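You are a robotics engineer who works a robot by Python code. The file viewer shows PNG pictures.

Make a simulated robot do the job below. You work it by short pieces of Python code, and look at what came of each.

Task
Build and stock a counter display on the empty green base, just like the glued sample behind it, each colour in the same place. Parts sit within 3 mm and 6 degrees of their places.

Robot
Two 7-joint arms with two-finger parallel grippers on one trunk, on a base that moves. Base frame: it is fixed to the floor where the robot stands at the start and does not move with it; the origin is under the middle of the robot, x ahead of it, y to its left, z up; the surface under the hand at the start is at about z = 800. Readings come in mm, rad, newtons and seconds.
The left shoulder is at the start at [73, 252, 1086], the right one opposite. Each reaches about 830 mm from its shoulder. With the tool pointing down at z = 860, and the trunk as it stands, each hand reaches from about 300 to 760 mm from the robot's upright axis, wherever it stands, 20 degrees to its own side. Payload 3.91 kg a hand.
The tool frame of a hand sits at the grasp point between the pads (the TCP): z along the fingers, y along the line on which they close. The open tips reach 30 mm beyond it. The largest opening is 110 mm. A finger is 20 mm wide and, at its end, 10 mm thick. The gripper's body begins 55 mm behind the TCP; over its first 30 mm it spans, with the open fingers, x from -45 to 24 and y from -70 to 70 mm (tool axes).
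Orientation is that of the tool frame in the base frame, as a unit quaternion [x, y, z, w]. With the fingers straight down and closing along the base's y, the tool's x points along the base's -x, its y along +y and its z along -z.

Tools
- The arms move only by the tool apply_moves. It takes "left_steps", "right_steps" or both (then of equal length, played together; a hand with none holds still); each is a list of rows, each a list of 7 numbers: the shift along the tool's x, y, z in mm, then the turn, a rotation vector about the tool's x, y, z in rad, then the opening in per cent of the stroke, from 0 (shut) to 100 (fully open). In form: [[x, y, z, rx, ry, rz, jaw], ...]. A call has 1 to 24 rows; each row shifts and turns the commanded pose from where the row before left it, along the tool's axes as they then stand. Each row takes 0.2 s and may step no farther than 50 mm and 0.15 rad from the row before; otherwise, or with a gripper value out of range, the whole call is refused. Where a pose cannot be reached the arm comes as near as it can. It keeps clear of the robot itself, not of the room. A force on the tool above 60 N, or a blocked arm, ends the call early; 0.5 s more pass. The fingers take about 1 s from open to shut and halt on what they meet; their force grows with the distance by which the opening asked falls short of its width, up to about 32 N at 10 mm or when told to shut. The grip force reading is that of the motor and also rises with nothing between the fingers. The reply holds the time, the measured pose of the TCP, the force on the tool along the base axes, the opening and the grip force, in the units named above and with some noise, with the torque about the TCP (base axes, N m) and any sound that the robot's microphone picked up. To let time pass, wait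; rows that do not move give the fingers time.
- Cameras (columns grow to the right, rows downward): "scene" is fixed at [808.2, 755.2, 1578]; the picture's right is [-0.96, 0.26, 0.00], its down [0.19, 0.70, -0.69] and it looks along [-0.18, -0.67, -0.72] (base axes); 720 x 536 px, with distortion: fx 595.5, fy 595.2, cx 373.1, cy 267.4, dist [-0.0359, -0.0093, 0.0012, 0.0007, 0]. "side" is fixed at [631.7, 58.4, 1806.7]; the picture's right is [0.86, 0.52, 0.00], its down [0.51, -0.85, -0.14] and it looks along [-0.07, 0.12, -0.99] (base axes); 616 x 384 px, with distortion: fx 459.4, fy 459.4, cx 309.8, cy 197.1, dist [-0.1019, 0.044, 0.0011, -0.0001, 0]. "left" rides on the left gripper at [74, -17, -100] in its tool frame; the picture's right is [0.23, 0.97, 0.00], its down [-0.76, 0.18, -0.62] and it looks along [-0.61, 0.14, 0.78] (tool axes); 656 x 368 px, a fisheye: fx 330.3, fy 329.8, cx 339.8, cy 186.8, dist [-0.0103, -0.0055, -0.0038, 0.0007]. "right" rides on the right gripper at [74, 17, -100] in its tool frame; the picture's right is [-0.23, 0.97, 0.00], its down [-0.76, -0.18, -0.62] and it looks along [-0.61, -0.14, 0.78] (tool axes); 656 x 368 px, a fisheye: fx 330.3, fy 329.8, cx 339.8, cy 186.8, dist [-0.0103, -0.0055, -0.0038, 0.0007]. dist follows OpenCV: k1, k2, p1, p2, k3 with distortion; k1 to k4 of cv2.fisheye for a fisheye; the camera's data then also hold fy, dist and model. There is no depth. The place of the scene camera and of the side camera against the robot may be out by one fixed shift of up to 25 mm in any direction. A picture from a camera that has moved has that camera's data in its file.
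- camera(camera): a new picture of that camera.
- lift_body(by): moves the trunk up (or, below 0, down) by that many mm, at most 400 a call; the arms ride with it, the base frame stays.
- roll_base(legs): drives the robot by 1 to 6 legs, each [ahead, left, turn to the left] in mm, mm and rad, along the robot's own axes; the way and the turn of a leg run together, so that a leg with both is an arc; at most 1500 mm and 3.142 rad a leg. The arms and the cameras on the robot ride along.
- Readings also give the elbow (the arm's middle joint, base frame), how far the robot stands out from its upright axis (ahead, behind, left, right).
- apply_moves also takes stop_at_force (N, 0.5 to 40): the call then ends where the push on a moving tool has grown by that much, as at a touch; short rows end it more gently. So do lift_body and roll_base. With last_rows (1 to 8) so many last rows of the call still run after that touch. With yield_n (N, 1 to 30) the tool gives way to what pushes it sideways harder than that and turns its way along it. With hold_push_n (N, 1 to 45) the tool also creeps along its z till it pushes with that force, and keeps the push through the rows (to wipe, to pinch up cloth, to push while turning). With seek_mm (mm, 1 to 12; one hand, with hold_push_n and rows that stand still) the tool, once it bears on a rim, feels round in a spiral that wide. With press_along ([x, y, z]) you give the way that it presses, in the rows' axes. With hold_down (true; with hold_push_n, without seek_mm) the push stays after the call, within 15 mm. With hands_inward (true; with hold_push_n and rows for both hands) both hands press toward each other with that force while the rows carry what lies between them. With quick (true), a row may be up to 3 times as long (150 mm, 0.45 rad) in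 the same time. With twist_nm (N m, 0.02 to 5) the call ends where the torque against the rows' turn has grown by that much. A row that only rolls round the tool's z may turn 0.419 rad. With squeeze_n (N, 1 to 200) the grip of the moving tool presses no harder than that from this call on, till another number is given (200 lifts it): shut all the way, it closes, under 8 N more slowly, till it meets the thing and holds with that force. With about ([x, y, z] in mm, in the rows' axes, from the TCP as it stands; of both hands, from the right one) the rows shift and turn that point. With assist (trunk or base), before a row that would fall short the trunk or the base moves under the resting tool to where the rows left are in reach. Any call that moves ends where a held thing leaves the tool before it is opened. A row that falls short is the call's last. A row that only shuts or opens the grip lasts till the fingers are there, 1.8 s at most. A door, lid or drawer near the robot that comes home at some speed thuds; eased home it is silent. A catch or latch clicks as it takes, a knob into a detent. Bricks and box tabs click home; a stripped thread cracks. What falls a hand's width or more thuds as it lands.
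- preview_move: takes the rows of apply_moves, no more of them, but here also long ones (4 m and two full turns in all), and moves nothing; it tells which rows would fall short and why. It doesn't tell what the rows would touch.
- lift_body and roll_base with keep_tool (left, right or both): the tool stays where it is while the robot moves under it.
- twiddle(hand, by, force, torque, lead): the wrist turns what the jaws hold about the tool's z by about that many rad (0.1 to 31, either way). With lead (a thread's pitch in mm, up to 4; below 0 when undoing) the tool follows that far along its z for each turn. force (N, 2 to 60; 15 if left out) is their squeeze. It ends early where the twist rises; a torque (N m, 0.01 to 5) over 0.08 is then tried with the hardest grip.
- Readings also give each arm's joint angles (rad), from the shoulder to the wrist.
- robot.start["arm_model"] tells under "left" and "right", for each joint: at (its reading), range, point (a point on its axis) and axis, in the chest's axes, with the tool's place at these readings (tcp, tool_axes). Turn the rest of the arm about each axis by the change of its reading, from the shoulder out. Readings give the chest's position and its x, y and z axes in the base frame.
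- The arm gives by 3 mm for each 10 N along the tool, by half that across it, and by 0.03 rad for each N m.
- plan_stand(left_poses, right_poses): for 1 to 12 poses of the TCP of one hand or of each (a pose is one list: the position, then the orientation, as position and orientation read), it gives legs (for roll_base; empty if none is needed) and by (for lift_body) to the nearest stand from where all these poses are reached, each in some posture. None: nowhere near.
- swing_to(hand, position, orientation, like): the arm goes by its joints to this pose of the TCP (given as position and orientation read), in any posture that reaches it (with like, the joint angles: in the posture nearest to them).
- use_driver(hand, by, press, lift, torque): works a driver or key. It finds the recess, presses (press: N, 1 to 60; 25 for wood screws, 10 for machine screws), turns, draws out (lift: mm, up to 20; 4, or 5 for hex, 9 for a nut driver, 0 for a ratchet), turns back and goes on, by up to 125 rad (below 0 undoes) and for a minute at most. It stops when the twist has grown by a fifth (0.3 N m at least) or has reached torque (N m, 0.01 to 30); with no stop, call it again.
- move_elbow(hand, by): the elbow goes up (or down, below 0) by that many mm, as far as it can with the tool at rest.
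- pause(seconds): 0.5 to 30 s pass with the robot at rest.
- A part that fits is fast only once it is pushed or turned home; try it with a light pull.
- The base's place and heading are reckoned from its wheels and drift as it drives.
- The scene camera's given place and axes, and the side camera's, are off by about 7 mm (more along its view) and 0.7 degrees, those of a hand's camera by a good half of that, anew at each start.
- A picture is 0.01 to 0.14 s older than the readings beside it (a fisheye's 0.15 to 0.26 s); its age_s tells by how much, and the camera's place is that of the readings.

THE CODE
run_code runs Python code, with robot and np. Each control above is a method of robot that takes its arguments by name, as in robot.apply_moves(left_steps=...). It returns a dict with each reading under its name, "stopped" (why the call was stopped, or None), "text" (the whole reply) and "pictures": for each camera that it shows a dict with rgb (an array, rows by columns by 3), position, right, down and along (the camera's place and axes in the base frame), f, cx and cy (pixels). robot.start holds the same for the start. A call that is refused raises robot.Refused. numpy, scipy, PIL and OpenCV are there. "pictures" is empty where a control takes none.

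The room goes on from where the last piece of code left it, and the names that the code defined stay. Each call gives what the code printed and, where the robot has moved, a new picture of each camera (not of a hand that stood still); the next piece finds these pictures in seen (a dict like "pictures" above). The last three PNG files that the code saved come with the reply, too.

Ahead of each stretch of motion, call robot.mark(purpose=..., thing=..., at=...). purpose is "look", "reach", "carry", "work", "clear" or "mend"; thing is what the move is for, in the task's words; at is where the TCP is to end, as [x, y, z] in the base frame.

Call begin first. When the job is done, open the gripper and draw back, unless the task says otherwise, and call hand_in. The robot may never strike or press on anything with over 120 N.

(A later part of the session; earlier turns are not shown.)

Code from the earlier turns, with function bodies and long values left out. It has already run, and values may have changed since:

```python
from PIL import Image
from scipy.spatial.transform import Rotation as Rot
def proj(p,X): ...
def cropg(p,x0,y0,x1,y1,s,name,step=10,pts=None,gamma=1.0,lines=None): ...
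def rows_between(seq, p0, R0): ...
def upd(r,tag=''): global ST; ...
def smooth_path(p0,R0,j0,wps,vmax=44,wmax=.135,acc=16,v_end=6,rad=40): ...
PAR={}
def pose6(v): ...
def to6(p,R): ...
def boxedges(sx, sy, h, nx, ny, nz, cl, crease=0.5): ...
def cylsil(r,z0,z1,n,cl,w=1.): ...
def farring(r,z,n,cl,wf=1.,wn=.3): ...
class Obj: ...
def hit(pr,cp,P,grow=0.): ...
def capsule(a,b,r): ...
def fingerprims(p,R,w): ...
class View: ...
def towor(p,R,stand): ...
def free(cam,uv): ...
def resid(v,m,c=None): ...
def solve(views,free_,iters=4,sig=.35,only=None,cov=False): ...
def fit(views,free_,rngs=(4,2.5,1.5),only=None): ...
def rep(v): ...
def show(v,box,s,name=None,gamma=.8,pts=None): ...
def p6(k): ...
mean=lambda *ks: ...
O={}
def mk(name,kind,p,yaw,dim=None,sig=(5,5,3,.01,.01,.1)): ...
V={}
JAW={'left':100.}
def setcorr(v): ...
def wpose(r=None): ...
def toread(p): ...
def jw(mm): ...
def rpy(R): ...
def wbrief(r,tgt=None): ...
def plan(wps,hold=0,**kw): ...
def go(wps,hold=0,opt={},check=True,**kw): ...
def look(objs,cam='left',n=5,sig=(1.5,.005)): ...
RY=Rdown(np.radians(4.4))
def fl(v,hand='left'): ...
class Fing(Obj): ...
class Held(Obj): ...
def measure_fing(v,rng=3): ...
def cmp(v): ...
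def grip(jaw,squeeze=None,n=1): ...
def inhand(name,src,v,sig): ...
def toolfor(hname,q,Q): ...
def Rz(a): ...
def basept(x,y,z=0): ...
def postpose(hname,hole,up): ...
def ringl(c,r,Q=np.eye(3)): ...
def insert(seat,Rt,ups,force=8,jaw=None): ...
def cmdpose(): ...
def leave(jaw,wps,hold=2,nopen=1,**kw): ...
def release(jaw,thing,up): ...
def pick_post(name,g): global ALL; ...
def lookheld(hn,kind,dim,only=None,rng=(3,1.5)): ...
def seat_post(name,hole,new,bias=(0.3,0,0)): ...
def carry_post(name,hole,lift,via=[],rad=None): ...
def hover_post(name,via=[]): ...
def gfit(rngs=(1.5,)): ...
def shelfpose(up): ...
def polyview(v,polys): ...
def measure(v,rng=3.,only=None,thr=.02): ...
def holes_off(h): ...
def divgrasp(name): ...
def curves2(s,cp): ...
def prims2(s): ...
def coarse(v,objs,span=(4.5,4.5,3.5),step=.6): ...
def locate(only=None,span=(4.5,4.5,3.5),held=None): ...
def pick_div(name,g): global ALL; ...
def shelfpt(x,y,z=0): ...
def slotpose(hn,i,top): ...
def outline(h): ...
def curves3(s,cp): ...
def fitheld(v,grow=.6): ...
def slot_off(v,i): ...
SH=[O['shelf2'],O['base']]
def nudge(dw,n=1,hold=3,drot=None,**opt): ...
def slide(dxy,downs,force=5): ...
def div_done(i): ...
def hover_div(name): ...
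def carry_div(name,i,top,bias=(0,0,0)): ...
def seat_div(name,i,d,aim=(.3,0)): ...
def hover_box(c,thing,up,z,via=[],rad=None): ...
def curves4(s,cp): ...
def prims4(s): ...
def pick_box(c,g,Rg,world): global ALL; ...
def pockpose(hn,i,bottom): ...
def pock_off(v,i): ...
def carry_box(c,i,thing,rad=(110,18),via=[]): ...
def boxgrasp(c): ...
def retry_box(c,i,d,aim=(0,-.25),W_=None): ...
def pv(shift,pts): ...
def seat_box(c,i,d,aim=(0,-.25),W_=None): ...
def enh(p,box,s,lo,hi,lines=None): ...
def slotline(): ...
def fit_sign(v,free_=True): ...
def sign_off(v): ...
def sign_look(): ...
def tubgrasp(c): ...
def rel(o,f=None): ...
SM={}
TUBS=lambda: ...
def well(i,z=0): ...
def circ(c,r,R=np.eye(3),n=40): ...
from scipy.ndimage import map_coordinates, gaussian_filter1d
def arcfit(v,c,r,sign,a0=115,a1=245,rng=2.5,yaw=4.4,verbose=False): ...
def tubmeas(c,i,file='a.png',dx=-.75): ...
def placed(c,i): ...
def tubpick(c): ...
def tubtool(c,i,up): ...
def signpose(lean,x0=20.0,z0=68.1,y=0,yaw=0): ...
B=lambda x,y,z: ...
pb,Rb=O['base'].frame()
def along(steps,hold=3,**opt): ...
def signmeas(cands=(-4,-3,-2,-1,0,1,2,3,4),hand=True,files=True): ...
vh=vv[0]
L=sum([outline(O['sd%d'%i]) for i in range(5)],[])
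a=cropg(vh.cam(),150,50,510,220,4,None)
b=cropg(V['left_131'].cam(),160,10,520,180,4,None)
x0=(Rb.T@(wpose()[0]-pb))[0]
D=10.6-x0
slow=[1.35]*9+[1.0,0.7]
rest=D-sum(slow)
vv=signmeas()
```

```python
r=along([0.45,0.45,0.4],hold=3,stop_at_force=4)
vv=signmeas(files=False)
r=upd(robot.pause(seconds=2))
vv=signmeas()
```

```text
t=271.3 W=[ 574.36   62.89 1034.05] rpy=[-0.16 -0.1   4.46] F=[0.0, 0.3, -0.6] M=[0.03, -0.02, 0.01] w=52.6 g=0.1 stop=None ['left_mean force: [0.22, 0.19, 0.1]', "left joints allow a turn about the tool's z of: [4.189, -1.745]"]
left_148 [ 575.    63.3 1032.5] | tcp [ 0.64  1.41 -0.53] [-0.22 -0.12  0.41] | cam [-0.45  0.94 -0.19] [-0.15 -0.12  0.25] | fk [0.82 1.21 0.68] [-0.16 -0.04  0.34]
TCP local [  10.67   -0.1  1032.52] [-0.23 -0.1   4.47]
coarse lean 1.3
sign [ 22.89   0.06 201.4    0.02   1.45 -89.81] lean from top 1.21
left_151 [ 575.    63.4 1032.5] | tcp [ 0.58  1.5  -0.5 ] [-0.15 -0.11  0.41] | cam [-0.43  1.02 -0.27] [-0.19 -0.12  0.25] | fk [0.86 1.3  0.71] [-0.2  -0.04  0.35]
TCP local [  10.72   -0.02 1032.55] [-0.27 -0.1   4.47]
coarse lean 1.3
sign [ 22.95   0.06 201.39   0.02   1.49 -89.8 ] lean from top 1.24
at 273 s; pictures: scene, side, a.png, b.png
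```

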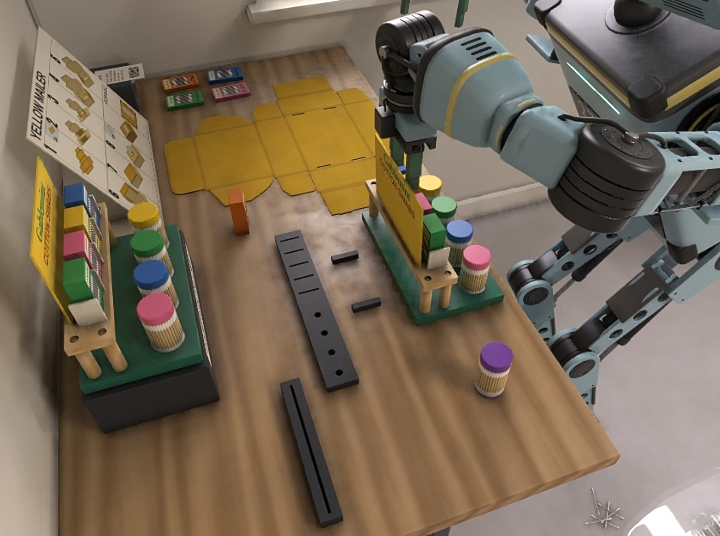

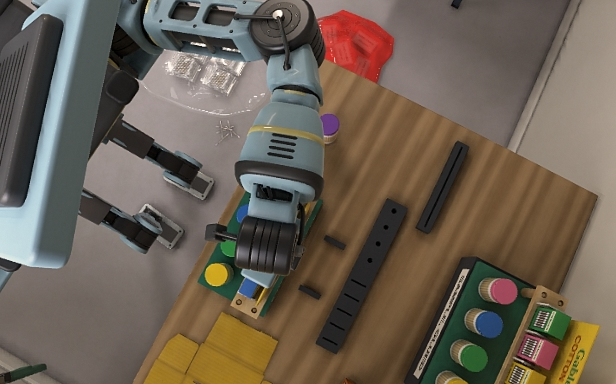

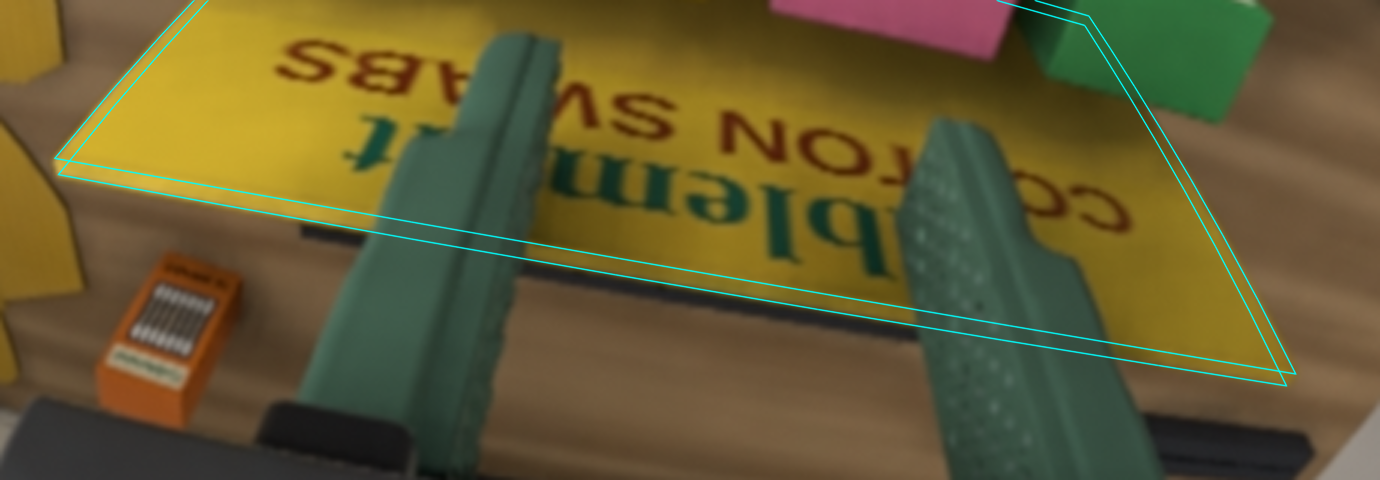

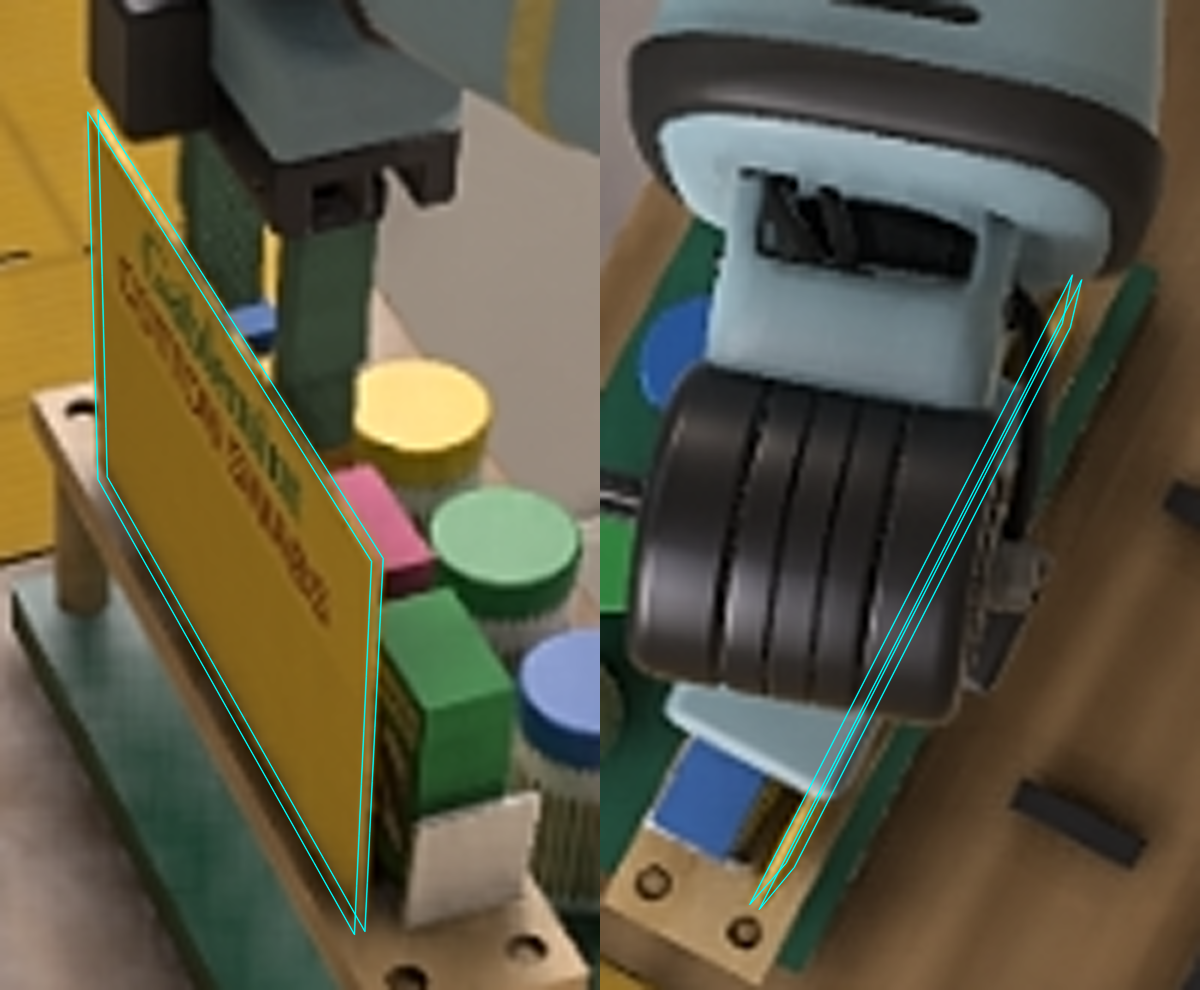

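```python
end=B(-150,60,1085)
robot.mark(purpose='clear',thing='sign',at=toread(end))
p0,R0=wpose(); j=JAW['left']
seq=[(p0+Rb@[-x,0,0],R0,j) for x in (0.5,1.2,2.4,5)]
seq+=smooth_path(seq[-1][0],R0,j,[(B(-40,0,1036),RY,j),(end,RY,jw(70))],rad=[30])
seq+=[seq[-1]]*3
rows=rows_between(seq,p0,R0); print(len(rows),robot.preview_move(left_steps=rows)['text'][:100])
r=upd(robot.apply_moves(left_steps=rows)); JAW['left']=rows[-1][6]; wbrief(r,seq[-1])
vv=signmeas(hand=False)
r=upd(robot.pause(seconds=8)); print(r['time'])
vv=signmeas(hand=False)
```

```text
14 every row is in reach
t=276.2 W=[ 411.1   111.45 1083.95] rpy=[-0.15 -0.1   4.47] F=[0.6, -0.6, 0.2] M=[0.01, -0.03, 0.02] w=72.4 g=0.0 stop=None ['left_mean force: [0.06, -0.08, 0.08]', "left joints allow a turn about the tool's z of: [4.712, -1.571]"]
   miss [ 0.91  0.52 -1.05] [-0.15 -0.11  0.07] q [2.567, 0.593, -1.426, 2.11, 2.107, -1.705, 1.651]
coarse lean 1.1
sign [ 23.1    0.22 201.72   0.05   1.47 -89.95] lean from top 1.31
284.2
coarse lean 1.1
sign [ 23.1    0.22 201.71   0.05   1.47 -89.95] lean from top 1.31
at 284 s; pictures: scene, left, side, b.png
```

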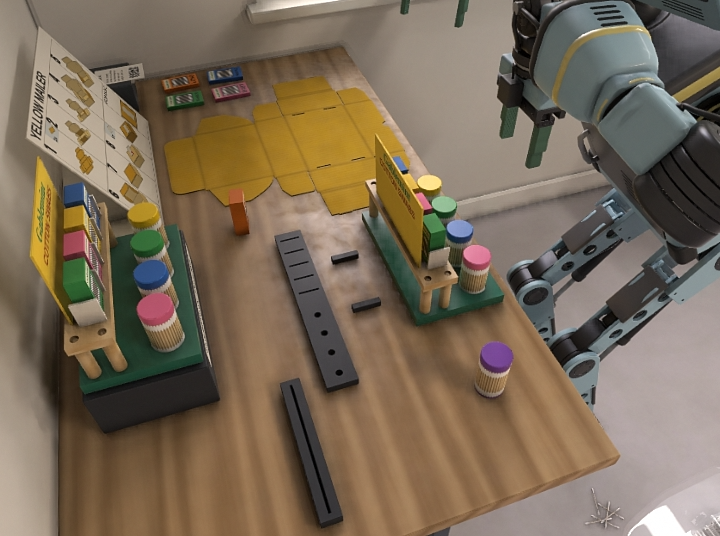

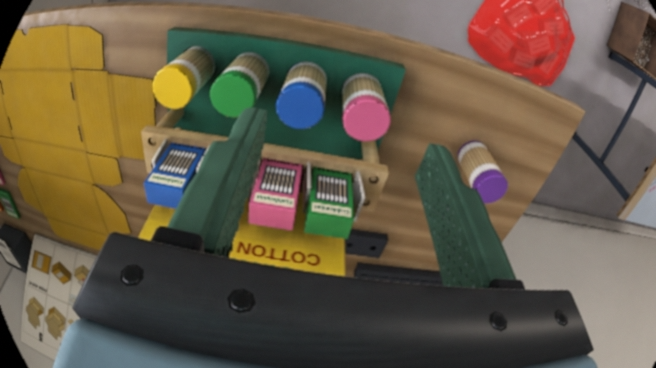

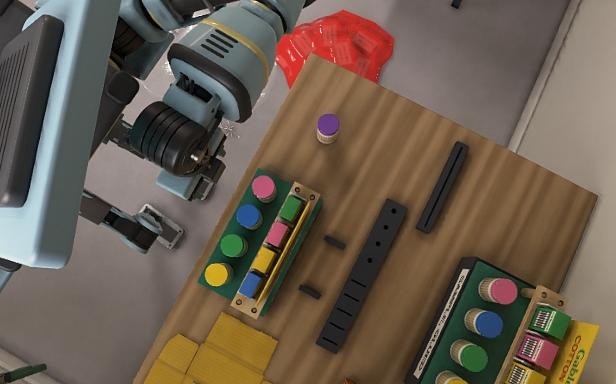

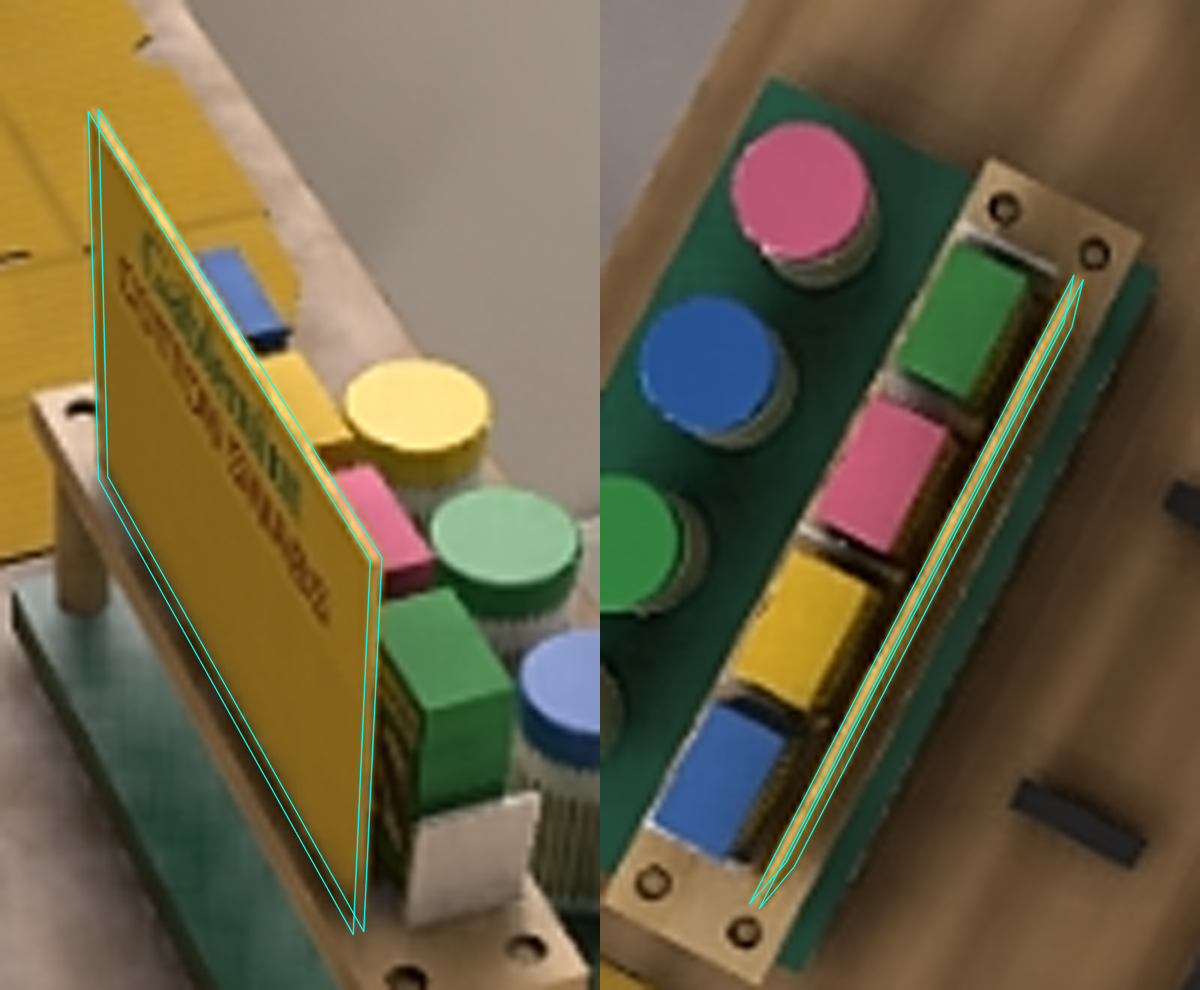

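```python
vh=locate(only=SH+[O['tubV']])
vs,vd=vv
names=[('tubY','t0'),('tubG','t1'),('tubB','t2'),('tubP','t3'),('sb0','b0'),('sb1','b1'),('sb2','b2'),('sb3','b3'),('shelf2','shelf')]
for k,s in names:
    fit([vh,vs,vd],[k],(2,1.5,1.2),only=[O[k]]); a=rel(O[k]); b=rel(SM[s],SM['base']); print(k,a.round(1),'  vs sample',(a[:3]-b[:3]).round(1))
q,Q=O['ss'].frame(); print('sign middle',Rb.T@(q-Q@[0,0,65.7]-pb))
bak=PAR['base'].copy(); fit([vs,vd],['base'],(2,1.5),only=[O['base']]); print('base moved',(PAR['base']-bak).round(2)); PAR['base'][:]=bak
s0=robot.start['pictures']
Image.fromarray(np.hstack([s0['scene']['rgb'],vs.pic['rgb']])).save('a.png')
Image.fromarray(np.hstack([s0['side']['rgb'],vd.pic['rgb']])).save('b.png')
a=cropg(vs.cam(),20,140,240,400,3,None); b=cropg(vs.cam(),330,100,550,360,3,None)
Image.fromarray(np.hstack([a,b])).save('c.png')
```

```text
left_158 [ 412.   111.7 1084.9] | tcp [1.4  1.88 0.48] [-0.02 -0.1   0.3 ] | cam [-0.28  2.3  -0.06] [-0.05  0.01  0.12] | fk [ 1.23  2.5  -0.09] [-0.21 -0.    0.25]
tubY [-82.4 -97.   72.4  -0.   -0.   -4.4]   vs sample [0.9 1.5 0.8]
tubG [-82.3 -33.1  71.3  -0.   -0.   -4.4]   vs sample [ 0.1 -0.4 -0.2]
tubB [-81.8  34.3  71.4  -0.   -0.   -4.4]   vs sample [ 0.1  1.  -0.1]
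tubP [-81.7  99.9  71.2  -0.   -0.   -4.4]   vs sample [-0.2  0.6 -0.4]
sb0 [ -7.6 -78.8 145.4  -0.1   0.1  -0.1]   vs sample [-1.1  1.3 -0.2]
sb1 [ -6.7 -27.4 145.5  -0.    0.1   0. ]   vs sample [-0.1 -0.5 -0.3]
sb2 [ -6.9  25.8 146.    0.    0.    0.6]   vs sample [-0.7 -0.3  0.1]
sb3 [ -6.3  78.9 145.9   0.1  -0.1   0.5]   vs sample [-0.6 -0.3 -0.1]
shelf2 [-0.1  0.  76.1  0.  -0.   0.1]   vs sample [-1.5  0.4 -0.1]
sign middle [ 21.41   0.28 136.04]
base moved [ 0.01  0.15  0.17 -0.   -0.    0.  ]
at 284 s; pictures: a.png, b.png, c.png
```

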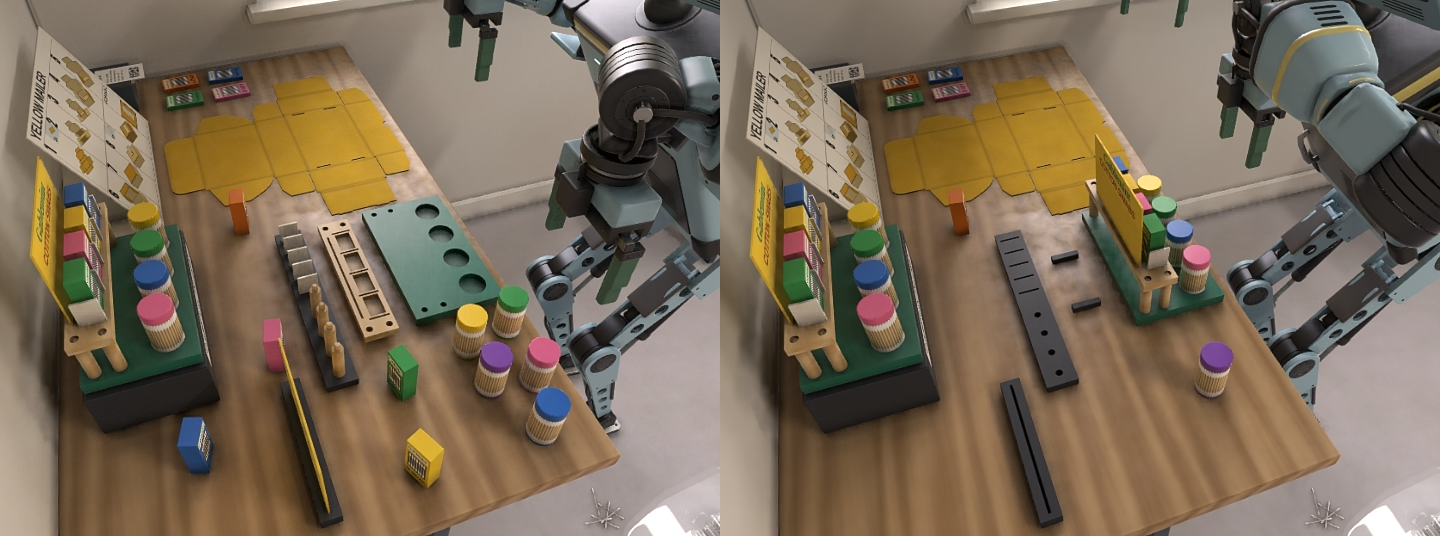

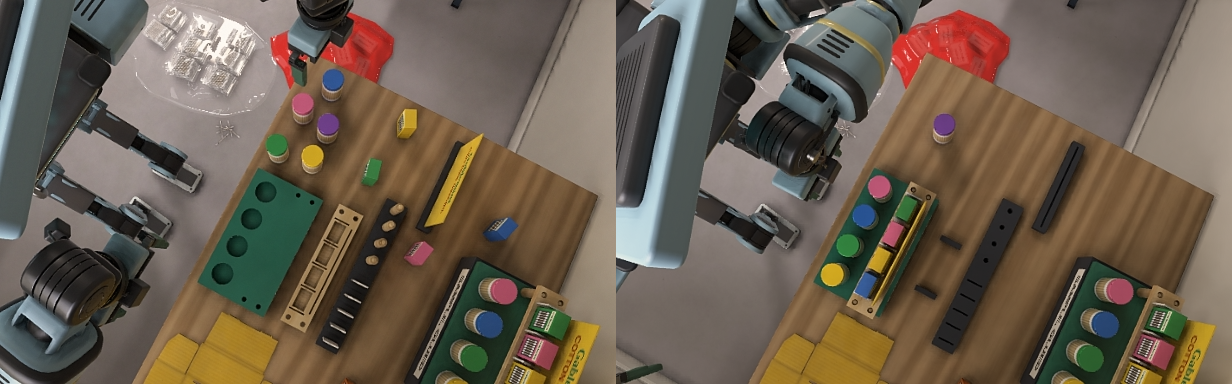

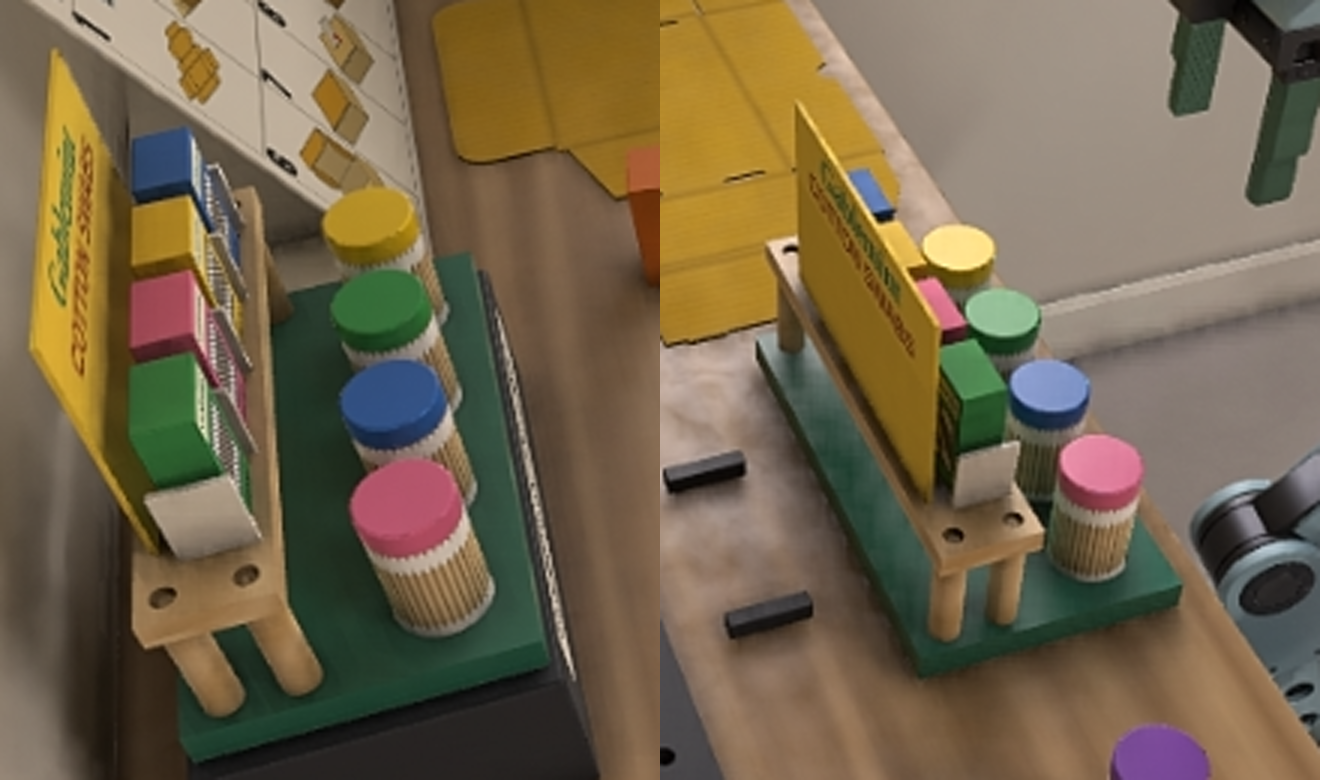

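```python
views=[V['left_131'],V['left_139'],V['left_134'],vh]
def divpose(i,lean):
    Q=Rot.from_euler('x',-lean,degrees=True).as_matrix(); top=np.array([-7.0,(i-2)*53.01,72.1])+Q@[0,0,44]; return top,Q
for i in range(5):
    best=[]
    for ln in np.arange(-8,8.1,.25):
        top,Q=divpose(i,ln); s=0
        P_=np.array([top+Q@[-17,0,-z] for z in np.linspace(2,22,10)]+[top+Q@[x,0,0] for x in (-16,-15,-14)])
        for w in views[:3]:
            im=w.pic['rgbf'].min(2); f=lambda d:map_coordinates(im,proj(w.cam(),pb+(P_+[0,d,0])@Rb.T).T[::-1],order=1).mean()
            s+=f(0)-.5*(f(3)+f(-3))
        best.append(s)
    ln=np.arange(-8,8.1,.25)[int(np.argmax(best))]; print(i,'lean',ln,'middle off',round(20*np.sin(np.radians(ln)),1))
    top,Q=divpose(i,ln); PAR['sd%d'%i][:]=to6(pb+Rb@top,Rb@Q)
L=sum([outline(O['sd%d'%i]) for i in range(5)],[])
a=cropg(V['left_139'].cam(),150,50,510,220,4,None,lines=L); b=cropg(V['left_131'].cam(),160,10,520,180,4,None,lines=L)
Image.fromarray(np.vstack([a,b])).save('a.png')
```

```text
0 lean 3.0 middle off 1.0
1 lean -1.0 middle off -0.3
2 lean 0.0 middle off 0.0
3 lean 3.25 middle off 1.1
4 lean 4.0 middle off 1.4
at 284 s; pictures: a.png
```

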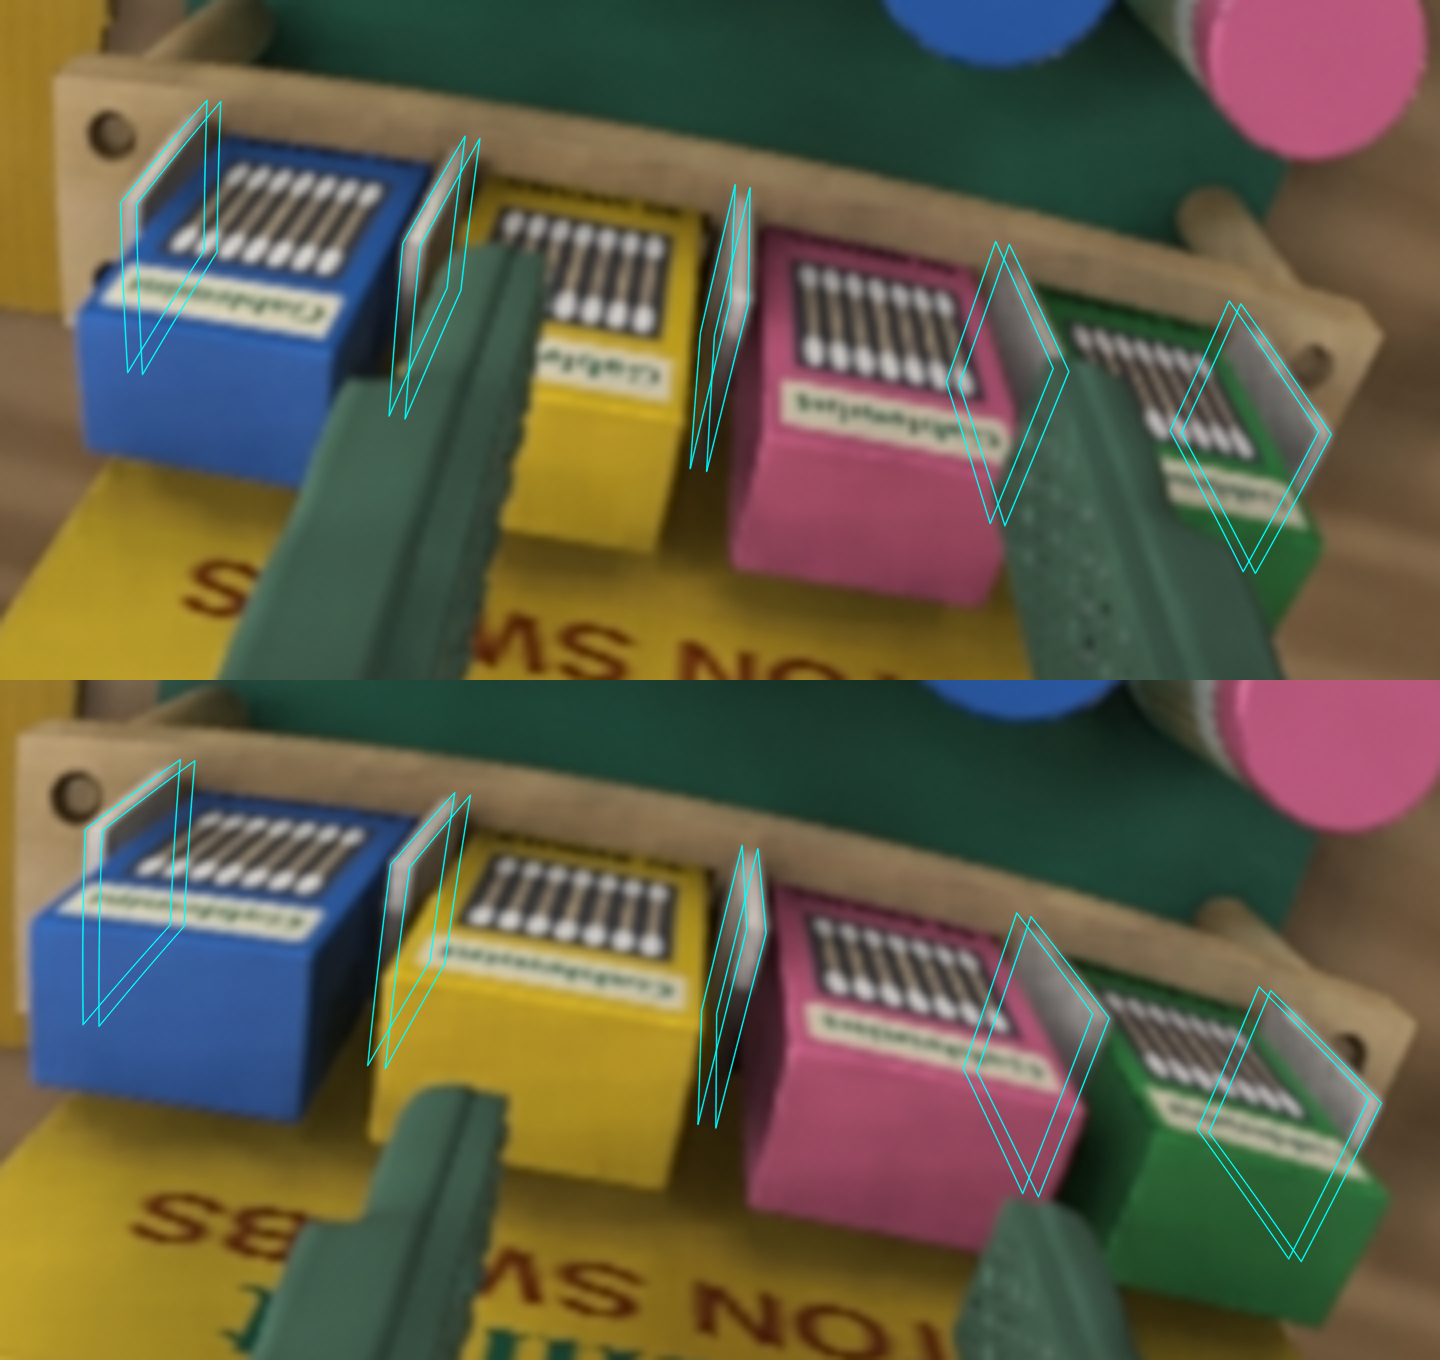

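Request:
hand_in()

```text
Handed in.
```

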